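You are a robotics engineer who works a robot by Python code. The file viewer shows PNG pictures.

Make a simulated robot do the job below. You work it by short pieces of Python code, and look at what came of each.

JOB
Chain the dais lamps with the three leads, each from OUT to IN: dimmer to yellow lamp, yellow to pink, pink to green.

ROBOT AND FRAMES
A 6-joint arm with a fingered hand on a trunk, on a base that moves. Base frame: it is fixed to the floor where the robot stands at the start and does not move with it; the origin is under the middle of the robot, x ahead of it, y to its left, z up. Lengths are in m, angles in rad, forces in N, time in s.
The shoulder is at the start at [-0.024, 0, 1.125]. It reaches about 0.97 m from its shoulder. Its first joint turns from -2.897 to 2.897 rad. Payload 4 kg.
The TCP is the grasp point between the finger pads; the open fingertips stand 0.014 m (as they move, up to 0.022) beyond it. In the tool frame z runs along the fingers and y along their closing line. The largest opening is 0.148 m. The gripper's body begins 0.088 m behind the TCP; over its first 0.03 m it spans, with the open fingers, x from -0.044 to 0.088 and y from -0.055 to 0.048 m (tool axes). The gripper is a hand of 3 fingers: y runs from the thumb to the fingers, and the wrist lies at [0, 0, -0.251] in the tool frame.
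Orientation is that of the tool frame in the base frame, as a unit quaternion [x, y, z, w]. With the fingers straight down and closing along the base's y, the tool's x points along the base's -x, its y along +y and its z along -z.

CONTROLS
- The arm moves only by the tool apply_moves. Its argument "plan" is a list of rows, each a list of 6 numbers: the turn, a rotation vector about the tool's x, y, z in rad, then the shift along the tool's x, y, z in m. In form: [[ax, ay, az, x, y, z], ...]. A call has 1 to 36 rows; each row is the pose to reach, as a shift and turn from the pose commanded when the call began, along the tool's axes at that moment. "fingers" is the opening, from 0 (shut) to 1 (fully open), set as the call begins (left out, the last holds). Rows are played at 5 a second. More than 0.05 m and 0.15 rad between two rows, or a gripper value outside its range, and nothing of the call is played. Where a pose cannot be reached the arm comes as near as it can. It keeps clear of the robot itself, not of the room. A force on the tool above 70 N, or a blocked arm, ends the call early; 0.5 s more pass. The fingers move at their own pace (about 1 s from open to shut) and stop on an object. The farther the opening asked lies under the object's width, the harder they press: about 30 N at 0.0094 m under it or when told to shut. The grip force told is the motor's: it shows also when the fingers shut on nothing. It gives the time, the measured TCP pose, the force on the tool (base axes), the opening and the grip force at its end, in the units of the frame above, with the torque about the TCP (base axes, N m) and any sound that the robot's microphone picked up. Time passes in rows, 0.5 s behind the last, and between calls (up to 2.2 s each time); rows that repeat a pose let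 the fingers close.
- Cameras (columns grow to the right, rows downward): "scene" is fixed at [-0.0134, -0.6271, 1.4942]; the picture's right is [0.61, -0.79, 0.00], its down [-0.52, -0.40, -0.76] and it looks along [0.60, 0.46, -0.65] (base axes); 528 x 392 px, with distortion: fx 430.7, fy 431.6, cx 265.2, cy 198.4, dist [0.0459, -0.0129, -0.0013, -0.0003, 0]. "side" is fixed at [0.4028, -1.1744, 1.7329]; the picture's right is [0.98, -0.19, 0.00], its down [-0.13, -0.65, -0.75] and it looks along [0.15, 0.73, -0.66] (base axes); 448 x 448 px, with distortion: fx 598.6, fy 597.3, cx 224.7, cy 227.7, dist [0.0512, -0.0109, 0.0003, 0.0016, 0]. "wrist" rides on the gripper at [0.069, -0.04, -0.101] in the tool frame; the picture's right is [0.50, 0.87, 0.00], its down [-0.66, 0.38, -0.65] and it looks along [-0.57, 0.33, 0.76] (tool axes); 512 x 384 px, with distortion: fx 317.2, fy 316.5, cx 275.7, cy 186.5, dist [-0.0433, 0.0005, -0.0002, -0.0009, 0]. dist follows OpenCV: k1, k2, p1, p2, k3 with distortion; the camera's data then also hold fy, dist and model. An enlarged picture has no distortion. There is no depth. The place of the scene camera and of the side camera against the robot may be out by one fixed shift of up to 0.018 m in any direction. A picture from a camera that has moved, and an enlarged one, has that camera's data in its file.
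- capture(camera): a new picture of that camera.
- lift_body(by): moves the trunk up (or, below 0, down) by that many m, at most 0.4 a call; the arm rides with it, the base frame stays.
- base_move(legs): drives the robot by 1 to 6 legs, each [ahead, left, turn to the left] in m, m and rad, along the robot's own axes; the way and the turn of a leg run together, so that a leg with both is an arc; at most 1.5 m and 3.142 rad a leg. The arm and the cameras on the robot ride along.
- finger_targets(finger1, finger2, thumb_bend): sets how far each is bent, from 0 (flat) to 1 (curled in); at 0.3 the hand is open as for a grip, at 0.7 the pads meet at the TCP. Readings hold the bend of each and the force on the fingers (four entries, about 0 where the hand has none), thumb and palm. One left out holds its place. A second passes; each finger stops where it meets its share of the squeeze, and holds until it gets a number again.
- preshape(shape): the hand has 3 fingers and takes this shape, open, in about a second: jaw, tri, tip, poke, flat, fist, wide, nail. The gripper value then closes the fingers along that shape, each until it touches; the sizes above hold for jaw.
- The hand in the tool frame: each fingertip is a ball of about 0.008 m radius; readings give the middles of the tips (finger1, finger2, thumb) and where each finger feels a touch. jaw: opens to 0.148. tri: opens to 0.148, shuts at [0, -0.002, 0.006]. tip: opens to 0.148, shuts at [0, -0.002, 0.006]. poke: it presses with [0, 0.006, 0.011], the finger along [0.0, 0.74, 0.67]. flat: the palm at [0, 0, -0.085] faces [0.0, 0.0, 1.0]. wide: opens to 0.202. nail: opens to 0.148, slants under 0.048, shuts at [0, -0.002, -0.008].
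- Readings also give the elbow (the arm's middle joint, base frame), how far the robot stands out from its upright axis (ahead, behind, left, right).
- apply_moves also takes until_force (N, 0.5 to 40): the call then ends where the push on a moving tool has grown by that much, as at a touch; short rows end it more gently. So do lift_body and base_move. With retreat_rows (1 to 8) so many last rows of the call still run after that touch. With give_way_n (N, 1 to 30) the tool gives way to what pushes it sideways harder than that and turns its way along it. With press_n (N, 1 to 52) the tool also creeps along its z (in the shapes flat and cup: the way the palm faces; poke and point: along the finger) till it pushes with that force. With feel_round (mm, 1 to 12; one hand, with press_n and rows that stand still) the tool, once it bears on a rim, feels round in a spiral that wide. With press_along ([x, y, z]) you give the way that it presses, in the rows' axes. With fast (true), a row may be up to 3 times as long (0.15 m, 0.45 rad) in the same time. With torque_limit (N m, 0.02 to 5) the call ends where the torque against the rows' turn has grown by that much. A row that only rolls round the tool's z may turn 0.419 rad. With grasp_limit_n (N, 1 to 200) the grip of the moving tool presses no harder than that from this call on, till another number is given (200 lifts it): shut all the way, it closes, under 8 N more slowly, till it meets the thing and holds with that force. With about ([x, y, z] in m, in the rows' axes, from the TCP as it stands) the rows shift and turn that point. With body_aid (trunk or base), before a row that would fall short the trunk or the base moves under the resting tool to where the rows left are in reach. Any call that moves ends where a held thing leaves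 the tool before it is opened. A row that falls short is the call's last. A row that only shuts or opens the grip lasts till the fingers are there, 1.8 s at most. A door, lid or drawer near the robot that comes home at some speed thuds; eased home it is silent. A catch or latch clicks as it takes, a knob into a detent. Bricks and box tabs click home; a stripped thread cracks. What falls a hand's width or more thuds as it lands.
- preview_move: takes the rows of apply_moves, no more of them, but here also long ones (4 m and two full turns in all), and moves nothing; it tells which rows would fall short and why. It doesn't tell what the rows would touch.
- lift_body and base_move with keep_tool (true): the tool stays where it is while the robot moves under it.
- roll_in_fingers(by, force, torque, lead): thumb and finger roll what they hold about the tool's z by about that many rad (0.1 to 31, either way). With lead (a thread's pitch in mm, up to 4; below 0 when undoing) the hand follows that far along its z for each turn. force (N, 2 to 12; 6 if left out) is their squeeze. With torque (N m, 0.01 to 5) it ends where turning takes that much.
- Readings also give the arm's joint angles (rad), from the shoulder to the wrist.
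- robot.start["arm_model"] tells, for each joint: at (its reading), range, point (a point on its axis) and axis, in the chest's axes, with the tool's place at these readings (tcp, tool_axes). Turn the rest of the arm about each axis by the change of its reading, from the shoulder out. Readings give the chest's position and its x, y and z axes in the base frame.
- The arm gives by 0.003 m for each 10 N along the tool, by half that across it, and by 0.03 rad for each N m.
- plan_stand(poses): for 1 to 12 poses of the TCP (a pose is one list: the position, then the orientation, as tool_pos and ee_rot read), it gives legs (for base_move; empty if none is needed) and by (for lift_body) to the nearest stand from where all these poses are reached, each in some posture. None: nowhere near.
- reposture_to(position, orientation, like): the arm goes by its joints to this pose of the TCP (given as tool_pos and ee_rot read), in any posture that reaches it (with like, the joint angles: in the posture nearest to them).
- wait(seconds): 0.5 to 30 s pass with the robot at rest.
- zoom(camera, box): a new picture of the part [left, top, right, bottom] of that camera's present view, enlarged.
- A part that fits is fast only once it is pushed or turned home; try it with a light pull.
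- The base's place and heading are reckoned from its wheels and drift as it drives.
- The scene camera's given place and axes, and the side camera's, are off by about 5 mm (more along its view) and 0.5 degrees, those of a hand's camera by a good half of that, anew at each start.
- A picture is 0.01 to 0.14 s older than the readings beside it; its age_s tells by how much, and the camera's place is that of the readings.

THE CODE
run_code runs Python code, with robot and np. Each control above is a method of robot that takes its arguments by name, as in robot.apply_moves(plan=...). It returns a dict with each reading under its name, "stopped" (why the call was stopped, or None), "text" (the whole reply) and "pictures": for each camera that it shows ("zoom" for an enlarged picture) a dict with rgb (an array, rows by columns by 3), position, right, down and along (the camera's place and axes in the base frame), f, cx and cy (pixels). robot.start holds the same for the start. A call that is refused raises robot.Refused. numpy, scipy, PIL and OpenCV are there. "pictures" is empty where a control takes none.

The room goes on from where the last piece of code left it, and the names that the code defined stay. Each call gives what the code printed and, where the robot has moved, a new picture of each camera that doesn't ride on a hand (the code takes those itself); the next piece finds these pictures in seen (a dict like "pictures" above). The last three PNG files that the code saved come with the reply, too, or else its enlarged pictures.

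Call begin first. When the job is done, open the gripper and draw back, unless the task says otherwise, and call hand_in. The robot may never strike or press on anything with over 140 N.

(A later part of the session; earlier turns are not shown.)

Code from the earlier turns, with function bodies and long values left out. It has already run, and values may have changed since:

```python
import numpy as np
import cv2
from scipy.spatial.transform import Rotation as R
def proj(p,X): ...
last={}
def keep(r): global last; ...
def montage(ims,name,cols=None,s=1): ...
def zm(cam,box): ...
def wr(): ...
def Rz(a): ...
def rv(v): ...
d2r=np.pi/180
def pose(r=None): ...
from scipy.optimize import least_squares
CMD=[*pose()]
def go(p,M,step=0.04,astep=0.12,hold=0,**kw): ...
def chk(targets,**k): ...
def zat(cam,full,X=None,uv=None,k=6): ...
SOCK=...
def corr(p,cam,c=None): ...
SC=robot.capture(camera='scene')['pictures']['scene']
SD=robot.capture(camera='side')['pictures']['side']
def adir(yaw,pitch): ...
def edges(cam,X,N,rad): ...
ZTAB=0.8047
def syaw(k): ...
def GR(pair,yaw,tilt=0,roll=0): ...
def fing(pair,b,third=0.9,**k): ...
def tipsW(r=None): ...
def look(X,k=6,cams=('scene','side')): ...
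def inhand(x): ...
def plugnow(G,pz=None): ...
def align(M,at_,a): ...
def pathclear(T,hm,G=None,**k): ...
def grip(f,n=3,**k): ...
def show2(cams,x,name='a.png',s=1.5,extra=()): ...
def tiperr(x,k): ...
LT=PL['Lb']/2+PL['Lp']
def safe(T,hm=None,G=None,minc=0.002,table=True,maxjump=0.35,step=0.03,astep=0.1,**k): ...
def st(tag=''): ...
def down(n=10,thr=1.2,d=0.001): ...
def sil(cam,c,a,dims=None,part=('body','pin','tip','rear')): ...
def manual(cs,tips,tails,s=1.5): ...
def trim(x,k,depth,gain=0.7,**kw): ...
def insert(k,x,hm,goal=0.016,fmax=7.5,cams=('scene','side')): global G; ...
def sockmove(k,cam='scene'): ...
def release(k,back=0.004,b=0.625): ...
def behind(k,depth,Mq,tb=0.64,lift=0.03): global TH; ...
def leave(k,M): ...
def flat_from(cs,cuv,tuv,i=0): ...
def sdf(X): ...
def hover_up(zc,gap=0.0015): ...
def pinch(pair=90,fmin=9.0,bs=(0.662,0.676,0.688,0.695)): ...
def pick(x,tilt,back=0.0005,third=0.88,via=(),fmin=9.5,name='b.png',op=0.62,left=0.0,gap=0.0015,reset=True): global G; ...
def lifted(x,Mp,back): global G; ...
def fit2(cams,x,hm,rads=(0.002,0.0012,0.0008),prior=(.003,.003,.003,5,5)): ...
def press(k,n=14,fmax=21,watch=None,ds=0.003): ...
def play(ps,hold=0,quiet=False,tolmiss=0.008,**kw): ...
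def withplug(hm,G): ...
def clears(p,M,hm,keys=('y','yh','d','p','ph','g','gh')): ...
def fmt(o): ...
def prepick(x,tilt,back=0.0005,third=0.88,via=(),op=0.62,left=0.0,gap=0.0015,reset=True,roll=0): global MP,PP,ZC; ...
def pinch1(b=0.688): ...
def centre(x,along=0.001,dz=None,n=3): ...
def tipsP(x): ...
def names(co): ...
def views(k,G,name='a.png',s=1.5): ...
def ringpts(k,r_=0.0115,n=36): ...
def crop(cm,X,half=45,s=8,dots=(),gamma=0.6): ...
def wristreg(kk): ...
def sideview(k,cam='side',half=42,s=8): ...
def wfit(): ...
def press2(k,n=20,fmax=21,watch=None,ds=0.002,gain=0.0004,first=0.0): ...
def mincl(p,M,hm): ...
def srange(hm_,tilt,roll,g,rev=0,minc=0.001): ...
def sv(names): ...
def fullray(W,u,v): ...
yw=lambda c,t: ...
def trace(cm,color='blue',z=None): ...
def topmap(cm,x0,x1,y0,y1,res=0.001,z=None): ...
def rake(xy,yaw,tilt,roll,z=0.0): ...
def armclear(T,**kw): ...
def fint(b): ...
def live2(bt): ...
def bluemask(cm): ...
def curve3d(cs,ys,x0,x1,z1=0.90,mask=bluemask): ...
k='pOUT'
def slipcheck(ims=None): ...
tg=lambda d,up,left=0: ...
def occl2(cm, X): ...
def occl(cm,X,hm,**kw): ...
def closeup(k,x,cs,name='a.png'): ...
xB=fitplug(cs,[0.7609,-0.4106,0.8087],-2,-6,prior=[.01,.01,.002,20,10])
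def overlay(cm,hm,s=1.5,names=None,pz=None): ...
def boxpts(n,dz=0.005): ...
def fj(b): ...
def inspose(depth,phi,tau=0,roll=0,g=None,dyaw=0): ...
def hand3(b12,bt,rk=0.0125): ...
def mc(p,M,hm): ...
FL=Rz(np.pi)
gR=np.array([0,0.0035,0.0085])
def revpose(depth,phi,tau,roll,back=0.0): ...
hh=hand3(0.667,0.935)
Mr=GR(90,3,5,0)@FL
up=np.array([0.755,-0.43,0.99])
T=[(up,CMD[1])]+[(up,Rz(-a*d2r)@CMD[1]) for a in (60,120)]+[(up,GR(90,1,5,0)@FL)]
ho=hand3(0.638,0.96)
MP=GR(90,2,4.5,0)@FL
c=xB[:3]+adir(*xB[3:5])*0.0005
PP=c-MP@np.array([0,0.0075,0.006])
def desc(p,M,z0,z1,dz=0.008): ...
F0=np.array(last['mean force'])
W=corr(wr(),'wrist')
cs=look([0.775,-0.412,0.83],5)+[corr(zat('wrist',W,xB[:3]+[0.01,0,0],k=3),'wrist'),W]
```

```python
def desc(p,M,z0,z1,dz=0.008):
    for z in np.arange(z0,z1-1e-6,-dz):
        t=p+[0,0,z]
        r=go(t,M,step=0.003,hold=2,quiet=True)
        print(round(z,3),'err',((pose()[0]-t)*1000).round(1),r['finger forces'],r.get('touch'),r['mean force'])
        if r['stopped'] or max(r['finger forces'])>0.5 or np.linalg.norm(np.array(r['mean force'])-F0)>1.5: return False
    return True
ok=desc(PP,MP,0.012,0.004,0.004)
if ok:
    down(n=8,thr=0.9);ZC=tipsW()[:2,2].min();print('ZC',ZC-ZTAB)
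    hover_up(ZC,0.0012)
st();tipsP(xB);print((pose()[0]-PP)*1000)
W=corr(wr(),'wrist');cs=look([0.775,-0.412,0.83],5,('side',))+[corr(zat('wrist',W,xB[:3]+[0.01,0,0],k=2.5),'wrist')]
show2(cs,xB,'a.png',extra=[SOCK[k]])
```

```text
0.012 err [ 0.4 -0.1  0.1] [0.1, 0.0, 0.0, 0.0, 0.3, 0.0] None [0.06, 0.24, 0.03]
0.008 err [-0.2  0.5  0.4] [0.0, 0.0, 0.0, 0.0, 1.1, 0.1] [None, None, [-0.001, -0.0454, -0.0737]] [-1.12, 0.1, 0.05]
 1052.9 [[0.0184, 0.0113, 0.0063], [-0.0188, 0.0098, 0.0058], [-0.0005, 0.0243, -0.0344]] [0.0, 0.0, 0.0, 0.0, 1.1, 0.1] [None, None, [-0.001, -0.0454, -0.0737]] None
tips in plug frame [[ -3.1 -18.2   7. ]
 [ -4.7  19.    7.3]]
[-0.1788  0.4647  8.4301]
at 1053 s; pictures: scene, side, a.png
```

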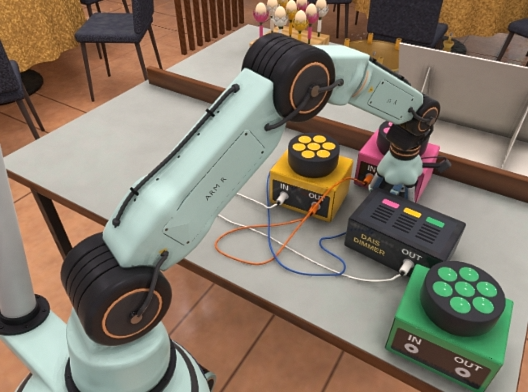

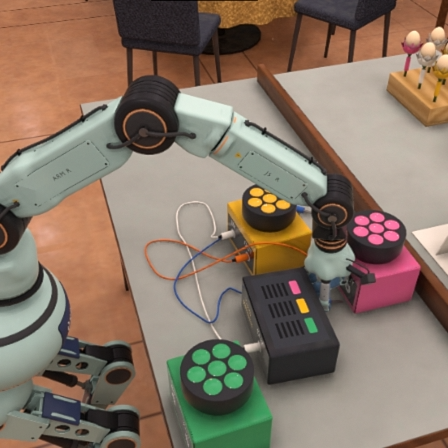

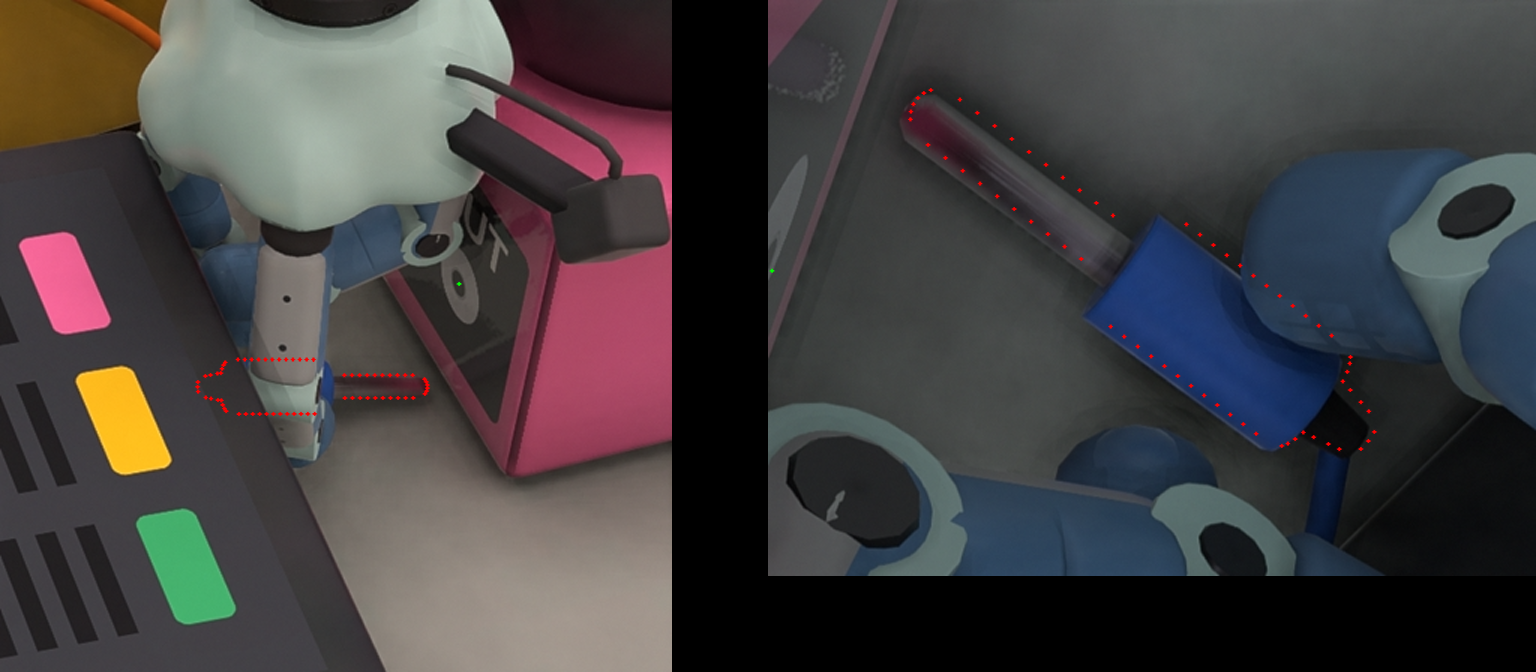

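```python
MP=GR(90,2,6,0)@FL;c=xB[:3]+adir(*xB[3:5])*0.0;c[2]=ZTAB+0.0092;PP=c-MP@np.array([0,0.0075,0.006]);print(PP,fmt(clears(PP,MP,ho)))
go(PP+[0,0,0.009],MP,step=0.002,hold=3,quiet=True);st()
fing(90,0.646,None);keep(robot.wait(seconds=0.5));st()
ok=desc(PP,MP,0.007,0.003,0.002)
if ok:
    down(n=8,thr=0.9);ZC=tipsW()[:2,2].min();print('ZC',ZC-ZTAB)
    hover_up(ZC,0.0012)
st();tipsP(xB);print((pose()[0]-PP)*1000)
W=corr(wr(),'wrist');cs=look([0.775,-0.412,0.83],5,('side',))+[corr(zat('wrist',W,xB[:3]+[0.01,0,0],k=2.5),'wrist')]
show2(cs,xB,'a.png',extra=[SOCK[k]])
```

```text
[ 0.7672 -0.4098  0.8172] p:thk 4.8 ph:palm 13.1 d:f1k 1.1
 1053.8 [[0.0184, 0.0113, 0.0063], [-0.0188, 0.0098, 0.0058], [0.0001, 0.0269, -0.0308]] [0.1, 0.0, 0.0, 0.0, 0.0, 0.0] None None
 1055.4 [[0.0167, 0.0101, 0.0061], [-0.0167, 0.0092, 0.0059], [0.0001, 0.0269, -0.0308]] [0.0, 0.0, 0.0, 0.1, 0.0, 0.0] None None
0.007 err [ 0.3 -0.1  2.4] [0.0, 0.0, 0.0, 0.0, 0.0, 0.0] None [-0.01, 0.36, 0.05]
0.005 err [0.4 0.2 1. ] [0.1, 0.0, 0.0, 0.0, 0.0, 0.0] None [-0.12, -0.29, -0.08]
0.003 err [1.4 0.6 0.5] [0.0, 0.0, 0.1, 0.1, 0.0, 0.1] None [-0.25, -0.4, -0.08]
down 4 [0.8098 0.8089] [0.13, 0.09, 2.39] [0.1, 4.2] [None, [-0.0118, 0.0134, 0.016], None]
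ZC 0.0077042487332583676
raised [0.0009 0.0025] [0.1, 0.1]
 1062.0 [[0.0163, 0.0102, 0.0066], [-0.0176, 0.0113, 0.0047], [0.0001, 0.0269, -0.0308]] [0.1, 0.1, 0.0, 0.1, 0.1, 0.1] None None
tips in plug frame [[ -0.1 -17.2  -1. ]
 [ -4.3  16.5  -0. ]]
[ 0.9885 -0.7521  0.2489]
at 1062 s; pictures: scene, side, a.png
```

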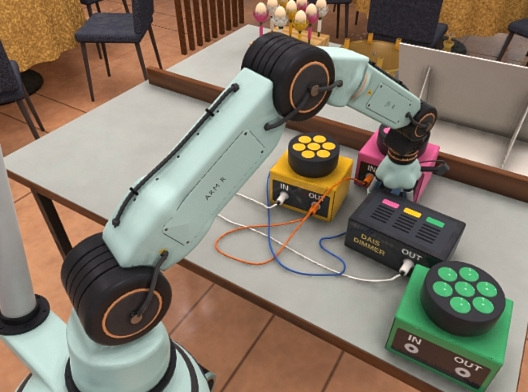

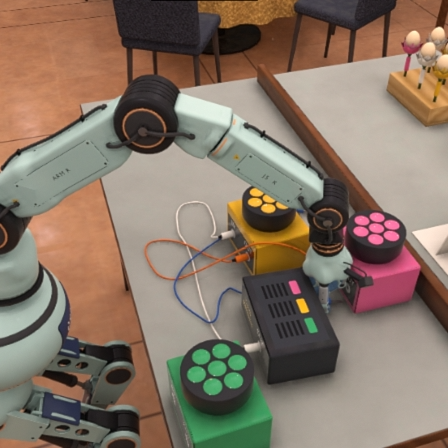

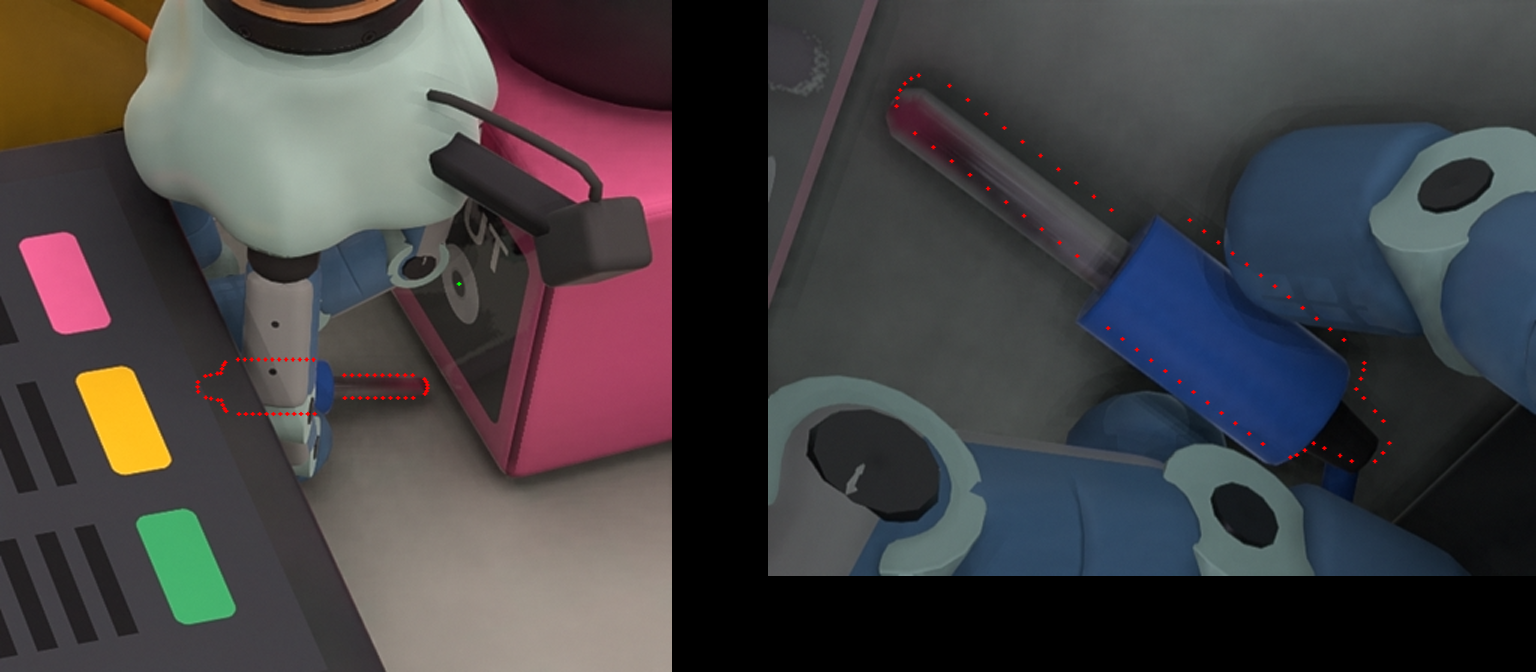

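```python
go(CMD[0]+[-0.0005,0.0015,0],CMD[1],step=0.002,hold=3,quiet=True);tipsP(xB);print((pose()[0]-PP)*1000,tipsW()[:2,2]-ZC)
fing(90,0.674,None);keep(robot.wait(seconds=1));st('light');print(last['mean force'])
go(CMD[0]+[-0.002,0,0],CMD[1],step=0.002,hold=2,quiet=True);st('back');print((pose()[0]-PP)*1000,last['mean force'])
def wz2(): return zm('wrist',[170,50,400,222])
z1=corr(wz2(),'wrist')
pinch1(0.690);print((pose()[0]-PP)*1000)
cs=look([0.785,-0.412,0.82],6,('side',))+[corr(wz2(),'wrist')]
hm=live2(0.96)
x=fit2(cs,xB+[0.002,0,0,2,0],hm,rads=(0.003,0.002,0.0012,0.0008));G=inhand(x);print(G);tipsP(x);tiperr(x,k)
show2(cs+[z1],x,'a.png',extra=[SOCK[k]])
```

```text
tips in plug frame [[  0.2 -15.   -2.2]
 [ -2.1  18.7  -2.2]]
[ 1.1885  1.4479 -0.9511] [-0.0003 -0.    ]
light 1065.2 [[0.0137, 0.0063, 0.0066], [-0.0127, 0.0054, 0.0066], [0.0001, 0.0269, -0.0308]] [7.7, 7.3, 0.0, 0.1, 0.1, 0.1] [[0.008, 0.0059, 0.0073], [-0.0075, 0.0056, 0.0058], None] None
[-0.41, -0.19, 0.34]
back 1065.9 [[0.0137, 0.0063, 0.0066], [-0.0127, 0.0054, 0.0066], [0.0001, 0.0269, -0.0308]] [7.4, 7.4, 0.1, 0.0, 0.1, 0.0] [[0.007, 0.0062, 0.0076], [-0.0073, 0.0059, 0.0064], None] None
[-1.4115  0.7479 -0.9511] [-0.2, -0.09, 0.11]
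pinch 1068.6 [[0.013, 0.0046, 0.0082], [-0.0124, 0.0055, 0.0089], [0.0001, 0.0269, -0.0308]] [11.6, 15.2, 0.1, 0.1, 0.0, 0.0] [[0.0084, 0.0053, 0.0083], [-0.0084, 0.0053, 0.0108], None] None
[-0.73, -0.07, 2.61]
[-2.6115  1.1479  1.1489]
plug [ 0.7631 -0.4123  0.8144  0.2447 -7.2831] woff [ 0.2 -3.1] inl 39/45 [29, 16]
(array([0.0035, 0.002 , 0.0037]), array([ 0.0286, -0.9722,  0.2325]))
tips in plug frame [[-1.2 -9.5 -4.9]
 [-2.6 15.8 -6. ]]
tip depth/left/up mm [ -0.8119  -0.0602 -35.3104] dyaw -5.8 pitch -7.3
at 1069 s; pictures: scene, side, a.png
```

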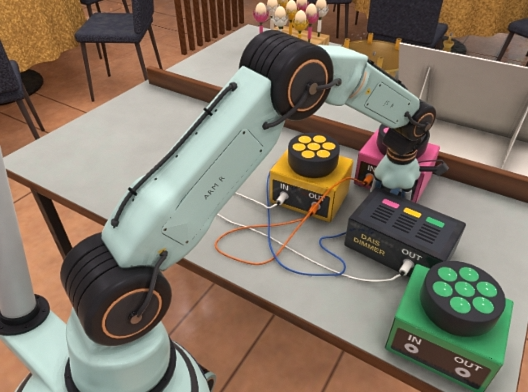

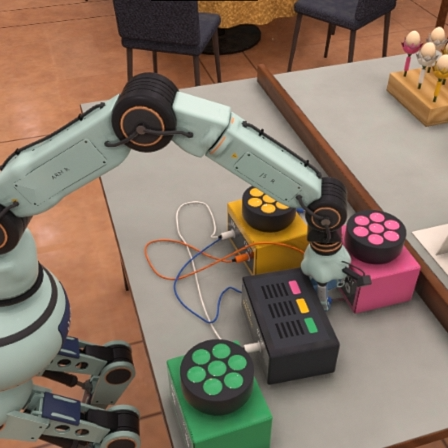

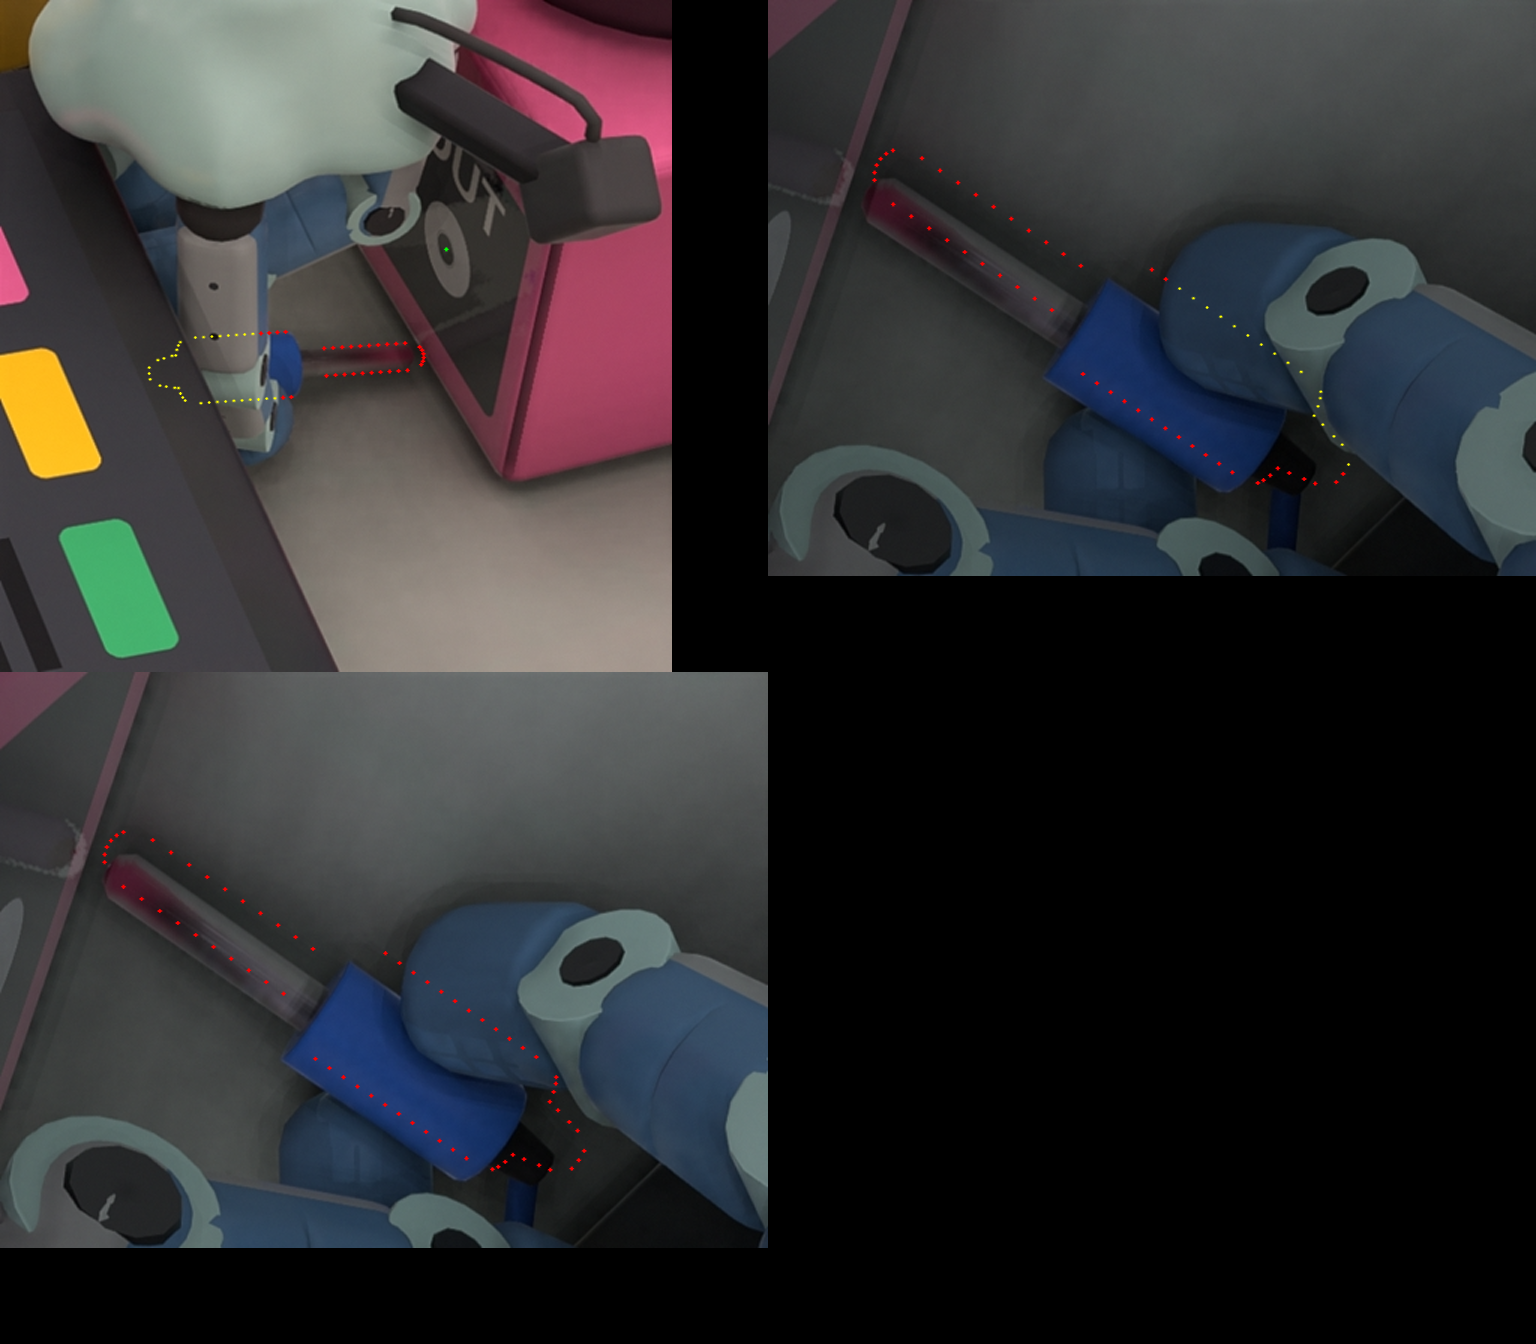

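```python
ims=[]
def stp(d,M=None,hold=1,step=0.002):
    r=go(CMD[0]+np.array(d),CMD[1] if M is None else M,step=step,astep=0.015,hold=hold+1,quiet=True)
    print(((pose()[0]-PP)*1000).round(1),r['finger forces'],r['fingertips'][:2],r.get('touch'),r['mean force'],r['stopped'])
    return (not r['stopped']) and min(r['finger forces'][:2])>8 and r['finger forces'][4]<0.5
for d in ([0,0,0.004],[0,0,0.004],[0,0,0.004]):
    ok=stp(d);ims.append(corr(wz2(),'wrist'))
    if not ok: break
cs=look([0.79,-0.412,0.83],6,('side',))
montage([cv2.resize((255*(c['rgb']/255.)**0.7).astype(np.uint8),None,fx=1.5,fy=1.5,interpolation=cv2.INTER_CUBIC) for c in ims+cs],'a.png',2)
```

```text
[-3.7  1.6  3.5] [11.0, 11.1, 0.1, 0.0, 0.1, 0.0] [[0.0132, 0.0023, 0.008], [-0.012, 0.0017, 0.0073]] [[0.0072, 0.0018, 0.0086], [-0.0062, 0.0018, 0.008], None] [-1.12, -0.24, -0.02] None
[-0.9  1.7  8.3] [11.7, 11.9, 0.1, 0.0, 0.0, 0.0] [[0.0118, 0.0092, 0.0061], [-0.0134, 0.0111, 0.0069]] [[0.0077, 0.0091, 0.0071], [-0.0082, 0.0097, 0.0068], None] [0.63, 0.08, 0.07] None
[-1.2  2.1 11.9] [11.7, 11.8, 0.0, 0.0, 0.1, 0.0] [[0.012, 0.0078, 0.0065], [-0.0133, 0.0101, 0.0071]] [[0.0068, 0.0075, 0.0074], [-0.0077, 0.0102, 0.0066], None] [-0.08, -0.12, 0.13] None
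at 1072 s; pictures: scene, side, a.png
```

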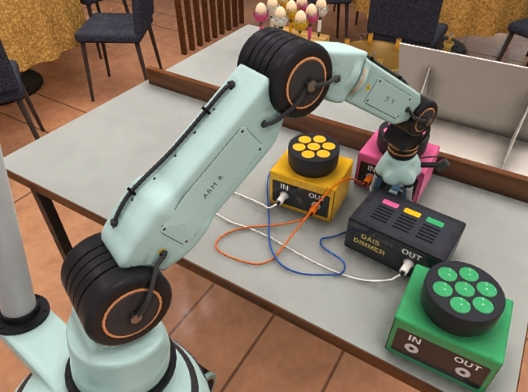

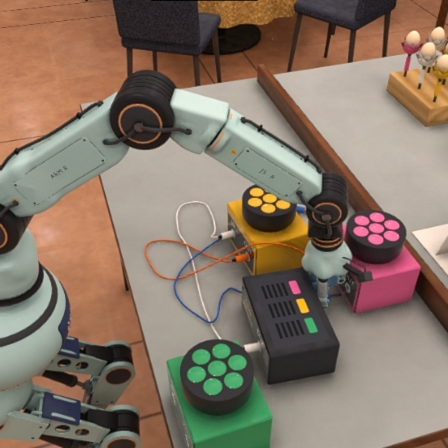

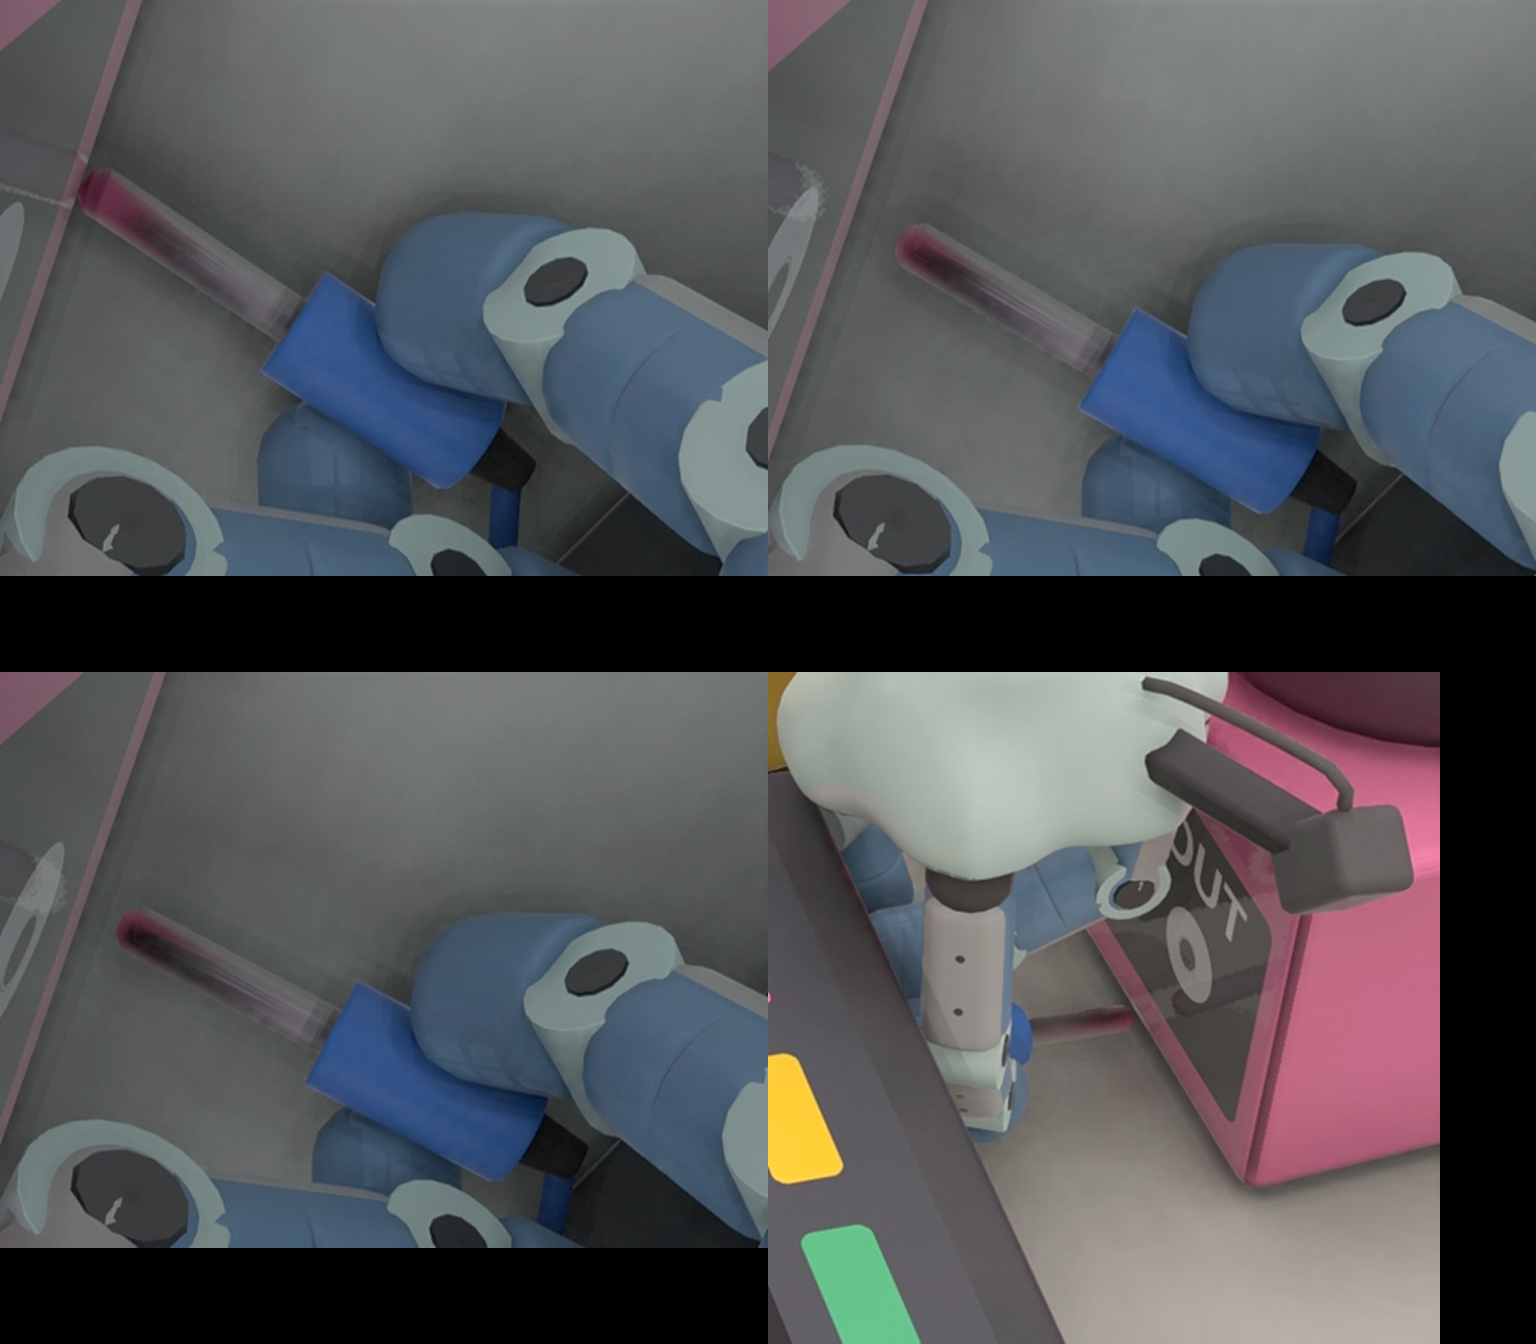

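```python
def handfit(x0,z=None,rads=(0.003,0.002,0.0012,0.0008)):
    # wrist-only fit; the plug's axis has to pass midway between the two tips
    z=z or corr(wz2(),'wrist');p,M=pose();tp=tipsW()[:2];mid=tp.mean(0);lat=(tp[0]-tp[1]);lat/=np.linalg.norm(lat);hm_=live2(0.96);x=np.array(x0[:5],float)
    for rad in rads:
        X,N=sil(z,x[:3],adir(*x[3:5]));t,nn,ok,sc=edges(z,X,N,rad);vis=occl(z,X,hm_,grow=0.0005);z['vis']=vis;ok=ok&vis
        def f(x):
            a=adir(*x[3:5]);e=mid-x[:3];e=e-a*(e@a)
            return np.r_[(((proj(z,sil(z,x[:3],a)[0])-t)*nn).sum(1)/sc*1000)[ok],(e@lat)*1000*1.0,(x[3]-x0[3])/40,(x[4]-x0[4])/40]
        s=least_squares(f,x,loss='cauchy',f_scale=max(0.2,rad*200),x_scale=[1e-3]*3+[1,1]);x=s.x
    g=inhand(x);print('handfit',x.round(4),'inl %d/%d'%((np.abs(s.fun[:-3])<.35).sum(),len(s.fun)-3),'G',(g[0]*1000).round(1),g[1].round(3));tipsP(x);return x,z
x0=plugnow((np.array([-0.0006,0.008,0.0065]),np.array([-0.08,-0.97,0.23])));print(x0)
xw,z=handfit(x0);G=inhand(xw);tiperr(xw,k)
cs=look([0.79,-0.412,0.83],6)
show2(cs+[z],xw,'a.png',extra=[SOCK[k]])
```

```text
[ 0.7588 -0.4074  0.8217  6.5358 -6.9314]
handfit [  0.7591  -0.407    0.822   10.0326 -11.6742] inl 49/50 G [-0.9  7.6  6.3] [-0.139 -0.941  0.309]
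tips in plug frame [[ -1.9 -12.8  -0.6]
 [ -0.4  12.6  -1.3]]
tip depth/left/up mm [ -4.6462  12.999  -31.0272] dyaw 4.0 pitch -11.7
at 1072 s; pictures: a.png
```

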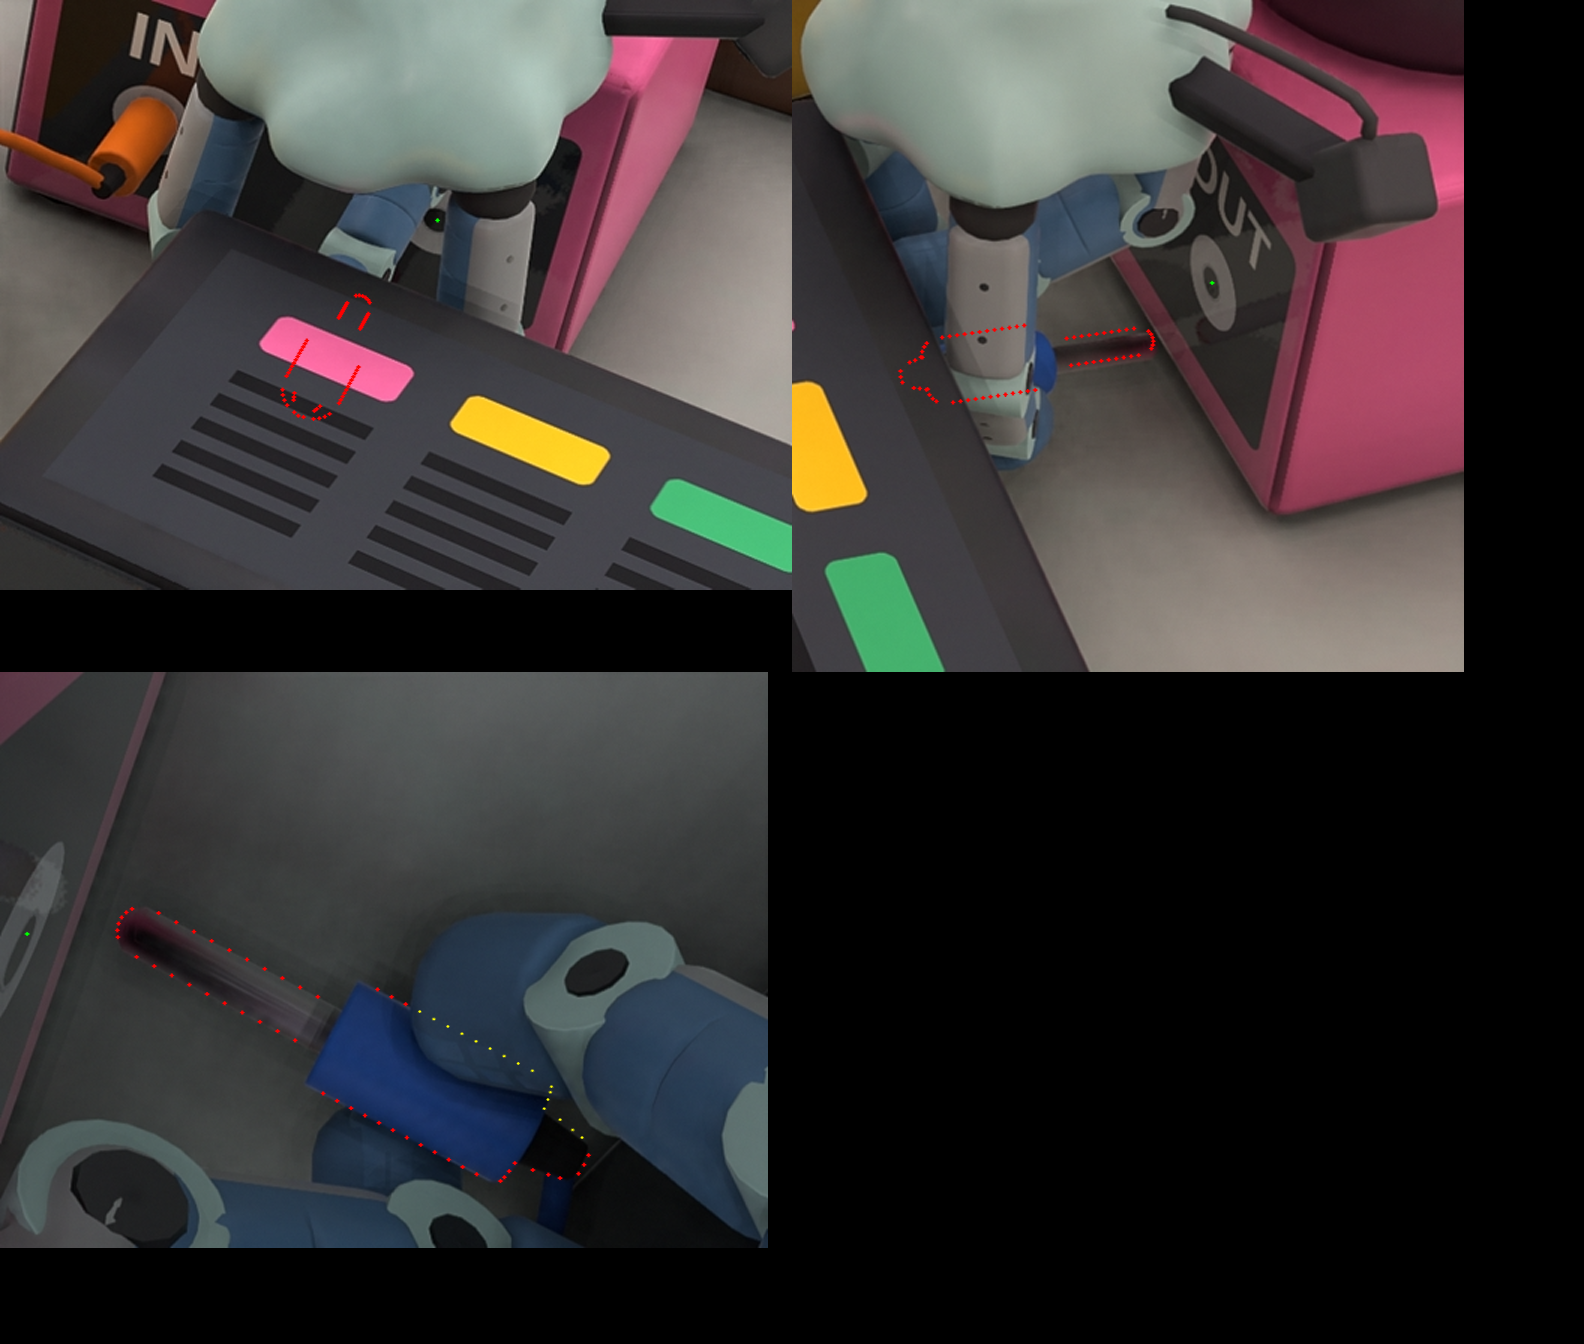

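```python
def hand4(b12,bt):
    S_,nm=hand3(b12,bt);S_=list(S_)
    for z,r_ in ((-0.09,0.0365),(-0.08,0.0345),(-0.072,0.033),(-0.063,0.031)):
        S_.append([0,-r_,z,0.0115]);nm.append('thb')
    return np.array(S_),nm
hh=hand4(0.667,0.96)
def ppose(depth,phi,dyaw=0,left=0,up_=0,roll=0,g=None):
    g=g or G;a=adir(syaw(k)+dyaw,phi);tau=np.degrees(np.arcsin(g[1][2]))
    M=align(GR(90,syaw(k)+dyaw,phi+tau,roll)@FL,g[1],a)
    tip=SOCK[k]+Rz(syaw(k)*d2r)@[depth,left,up_];return tip-LT*a-M@g[0],M
print('now',fmt(clears(*pose(),hh)))
for dy in (0,2,4):
  for d,ph in ((-0.004,-11),(-0.004,-9),(-0.001,-8),(-0.001,-6),(0.002,-5),(0.005,-3),(0.008,-1),(0.008,0),(0.012,0),(0.014,0),(0.015,2)):
    print(dy,d,ph,fmt(clears(*ppose(d,ph,dy),hh)))
```

```text
now p:thb 4.6 ph:palm 13.9 d:f1k 1.2
0 -0.004 -11 p:thk 6.6 ph:palm 17.1 d:thd 3.8
0 -0.004 -9 p:thk 8.7 d:f1k 1.0
0 -0.001 -8 p:thk 6.8 ph:palm 19.9 d:f1k 1.8
0 -0.001 -6 p:thk 8.9 d:f1k -1.2
0 0.002 -5 p:thk 7.0 d:f1k 0.2
0 0.005 -3 p:thk 6.1 d:f1k 0.9
0 0.008 -1 p:thk 5.2 d:f1k 2.2
0 0.008 0 p:thk 6.2 d:f1k 1.4
0 0.012 0 p:thk 2.2 d:f1k 5.4
0 0.014 0 p:thk 0.2 ph:thk 19.5 d:f1k 7.4
0 0.015 2 p:thk 1.2 d:f1k 7.0
2 -0.004 -11 p:thk 6.4 ph:palm 17.8 d:thd 3.9
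2 -0.004 -9 p:thk 8.6 d:f1k 2.1
2 -0.001 -8 p:thk 6.7 d:f1k 3.0
2 -0.001 -6 p:thk 8.8 d:f1k 0.2
2 0.002 -5 p:thk 6.9 d:f1k 1.7
2 0.005 -3 p:thk 6.0 d:f1k 2.4
2 0.008 -1 p:thk 5.0 d:f1k 3.7
2 0.008 0 p:thk 6.1 d:f1k 3.0
2 0.012 0 p:thk 2.1 d:f1k 7.0
2 0.014 0 p:thk 0.1 ph:thk 19.8 d:f1k 9.0
2 0.015 2 p:thk 1.1 d:f1k 8.5
4 -0.004 -11 p:thk 6.3 ph:palm 18.5 d:thd 4.1
4 -0.004 -9 p:thk 8.4 d:f2k 1.9
4 -0.001 -8 p:thk 6.5 d:f2k 3.2
4 -0.001 -6 p:thk 8.7 d:f2k 0.8
4 0.002 -5 p:thk 6.7 d:f2k 2.5
4 0.005 -3 p:thk 5.8 d:f2k 3.5
4 0.008 -1 p:thk 4.9 d:f2k 4.9
4 0.008 0 p:thk 5.9 d:f2k 4.2
4 0.012 0 p:thk 1.9 d:f2k 8.2
4 0.014 0 p:thk -0.1 d:f2k 10.2
4 0.015 2 p:thk 0.9 d:f2k 9.7
at 1072 s; pictures: none, as the robot has not moved
```

```python
pt_,Mt_=ppose(-0.004,-10.5,2)
p0,M0=CMD[0].copy(),CMD[1].copy();print((pt_-p0)*1000,np.degrees(R.from_matrix(Mt_@M0.T).as_rotvec()))
from scipy.spatial.transform import Slerp
sl=Slerp([0,1],R.from_matrix([M0,Mt_]))
for t in (0.2,0.4,0.6,0.8,1.0):
    pz=p0+(pt_-p0)*np.array([t,t**1.5,t]);Mz=sl(t).as_matrix();print(fmt(clears(pz,Mz,hh)))
    ok=stp(pz-CMD[0],Mz)
    if not ok: break
xw,z=handfit(plugnow(G));G=inhand(xw);tiperr(xw,k)
cs=look(SOCK[k]-adir(syaw(k),0)*0.012,6)
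closeup(k,xw,cs+[z])
```

```text
[  2.6849 -10.7816  31.0692] [-1.4013 -1.7882 -1.814 ]
p:thb 5.9 ph:palm 15.1 d:f1k 0.3
[-1.1  1.  17.6] [11.8, 11.8, 0.0, 0.1, 0.0, 0.0] [[0.012, 0.0078, 0.0065], [-0.0133, 0.0101, 0.0071]] [[0.0066, 0.0078, 0.0069], [-0.0073, 0.0096, 0.0073], None] [-0.04, -0.25, -0.3] None
p:thb 6.5 ph:palm 15.7 d:f1k 0.2
[-0.3 -1.7 23.7] [11.7, 11.8, 0.0, 0.0, 0.0, 0.1] [[0.012, 0.0078, 0.0065], [-0.0133, 0.0101, 0.0071]] [[0.0068, 0.008, 0.008], [-0.0084, 0.0102, 0.0059], None] [-0.03, 0.36, -0.34] None
p:thk 6.9 ph:palm 16.5 d:f1k 0.2
[-0.7 -3.6 29.7] [11.7, 11.9, 0.0, 0.0, 0.1, 0.1] [[0.012, 0.0078, 0.0065], [-0.0133, 0.0101, 0.0071]] [[0.007, 0.0079, 0.0068], [-0.0084, 0.0104, 0.0066], None] [0.06, 0.15, -0.24] None
p:thk 6.9 ph:palm 17.5 d:f1k 1.1
[-0. -7. 36.] [11.6, 11.8, 0.1, 0.0, 0.1, 0.0] [[0.012, 0.0078, 0.0065], [-0.013, 0.0091, 0.0075]] [[0.0071, 0.0088, 0.0066], [-0.008, 0.0102, 0.0065], None] [0.68, 0.77, -0.27] None
p:thk 7.0 ph:palm 18.8 d:thd 3.5
[  1.2 -10.1  42.6] [11.5, 11.6, 0.0, 0.0, 0.0, 0.0] [[0.012, 0.0078, 0.0065], [-0.0123, 0.0102, 0.0084]] [[0.0073, 0.008, 0.0062], [-0.0083, 0.0105, 0.007], None] [0.07, 0.1, -0.3] None
handfit [ 0.7614 -0.4165  0.8525  6.0628 -6.2449] inl 53/53 G [-3.6  8.   6.2] [-0.105 -0.964  0.246]
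tips in plug frame [[ -1.4 -15.5  -0.1]
 [ -0.7   8.8  -2.8]]
tip depth/left/up mm [-2.6695  0.3765  3.5119] dyaw 0.1 pitch -6.2
at 1079 s; pictures: scene, side, a.png
```

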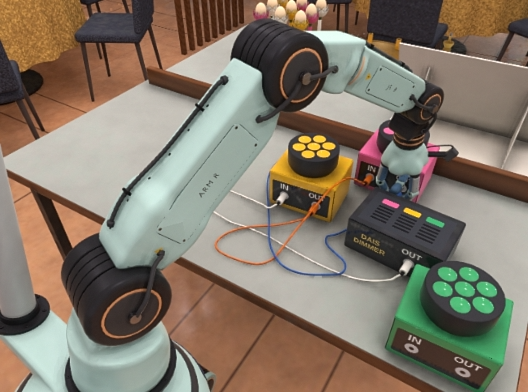

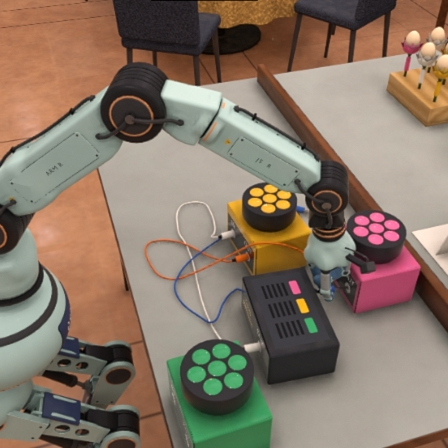

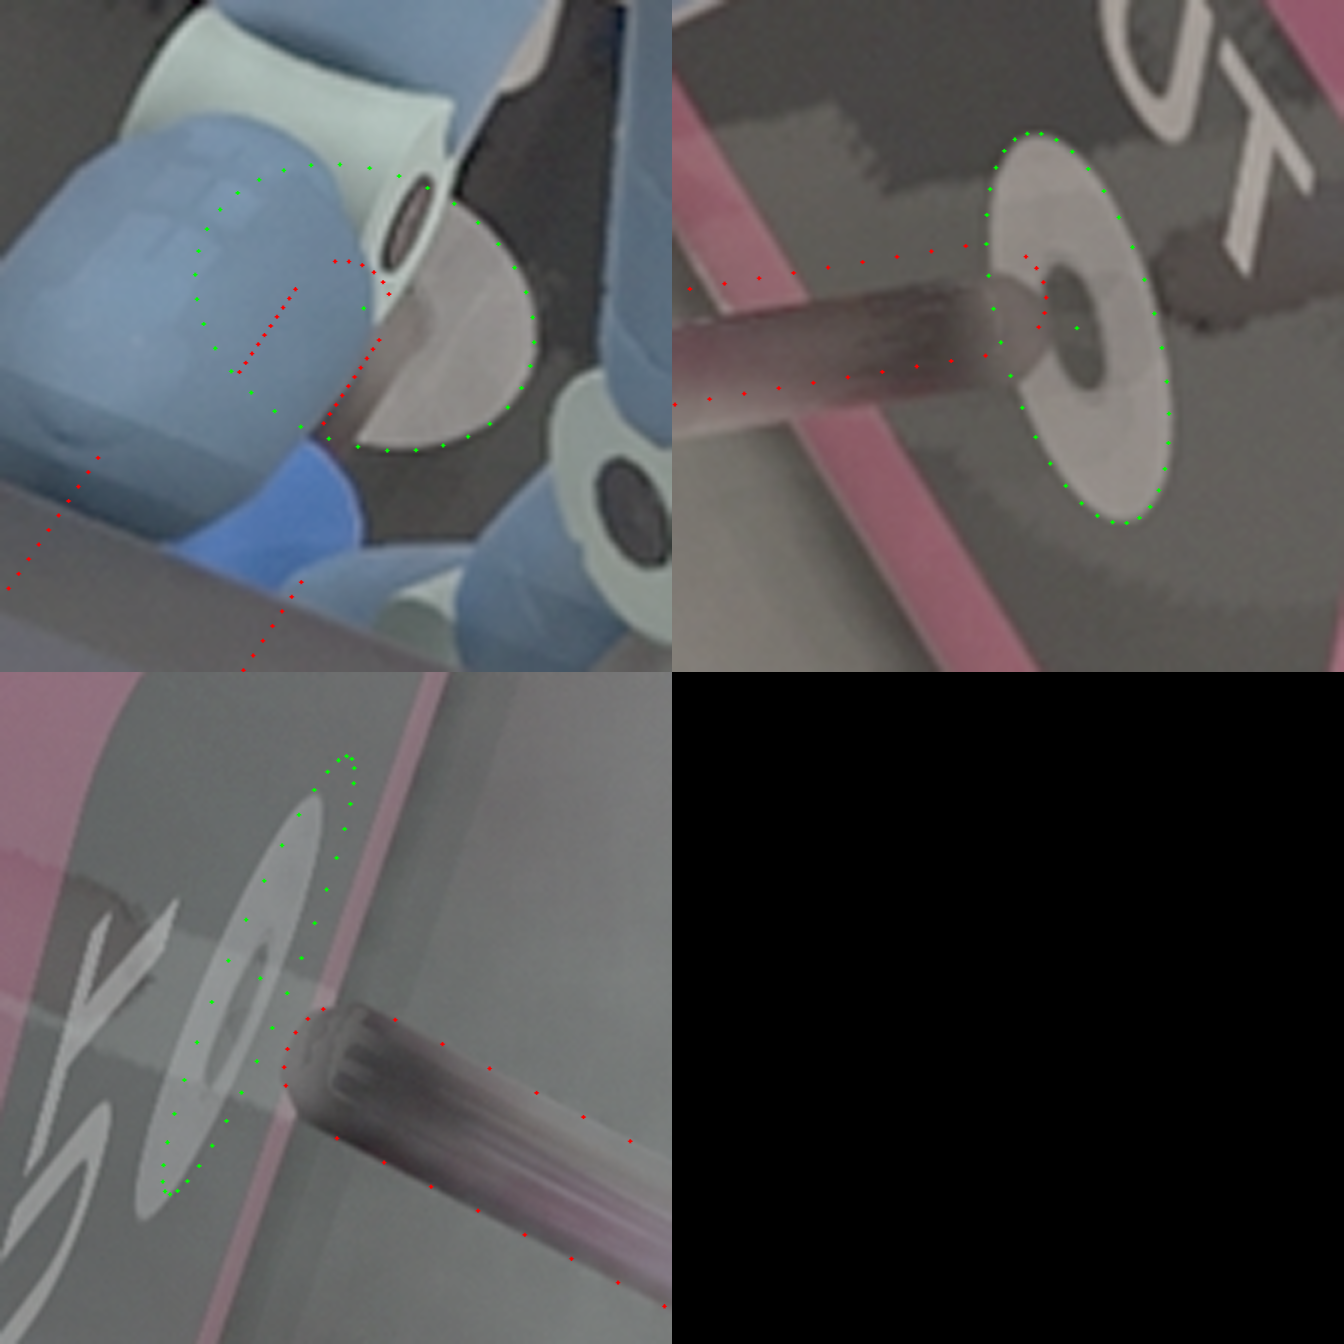

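```python
WOFF=np.zeros(3)
def ringreg(z,k,search=0.003,upd=True):
    # shift the wrist camera so that the model ring lies on the bright ring of the picture
    global WOFF
    g=cv2.GaussianBlur(z['rgb'].astype(np.float32).mean(2),(0,0),0.8);best=(-1e9,)
    Xi,Xo=ringpts(k,0.0100,72),ringpts(k,0.0124,72)
    def sc(d):
        zz=dict(z);zz['position']=z['position']+d
        a=proj(zz,Xi).astype(np.float32);b=proj(zz,Xo).astype(np.float32)
        v=cv2.remap(g,a[:,0:1],a[:,1:2],cv2.INTER_LINEAR,borderMode=cv2.BORDER_REPLICATE)-cv2.remap(g,b[:,0:1],b[:,1:2],cv2.INTER_LINEAR,borderMode=cv2.BORDER_REPLICATE)
        return np.clip(v,-15,30).mean()
    c=np.array([WOFF@z['right'],WOFF@z['down']])
    for rad,st_ in ((search,0.0003),(0.0006,0.0001)):
        S_=[(sc(z['right']*(c[0]+i)+z['down']*(c[1]+j)),c[0]+i,c[1]+j) for i in np.arange(-rad,rad+1e-9,st_) for j in np.arange(-rad,rad+1e-9,st_)]
        S_=np.array(S_);m=S_[:,0]>S_[:,0].max()-0.5;c=S_[m,1:].mean(0)
    d=z['right']*c[0]+z['down']*c[1];print('wrist shift mm',(d*1000).round(1),'score %.1f'%S_[:,0].max())
    if upd: WOFF=d
    zz=dict(z);zz['position']=z['position']+d;return zz
def wz3(): return corr(zm('wrist',[150,60,390,240]),'wrist')
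def measR(x0,reg=True,name='a.png'):
    global G
    z=wz3()
    if reg: z=ringreg(z,k)
    else: z['position']=z['position']+WOFF
    cs=look(SOCK[k]-adir(syaw(k),0)*0.015,6)+[z]
    x=fit2(cs,x0,live2(0.96),rads=(0.003,0.002,0.0012,0.0008),prior=(.003,.003,.003,6,6));e=tiperr(x,k);G=inhand(x);print('G',(G[0]*1000).round(1),G[1].round(3));tipsP(x)
    closeup(k,x,cs,name);return x,cs
x,cs=measR(xw+[0,-0.002,-0.001,0,-2])
```

```text
wrist shift mm [-0.5 -1.8 -1.1] score 25.5
plug [ 0.7613 -0.4181  0.8515  4.9769 -4.6778] woff [0.6 0.1] inl 100/107 [16, 41, 50]
tip depth/left/up mm [-2.7679 -2.0481  3.7776] dyaw -1.0 pitch -4.7
G [-2.   8.2  7.1] [-0.085 -0.972  0.22 ]
tips in plug frame [[ -1.  -14.    0.9]
 [ -0.8  10.4  -1.8]]
at 1079 s; pictures: a.png
```

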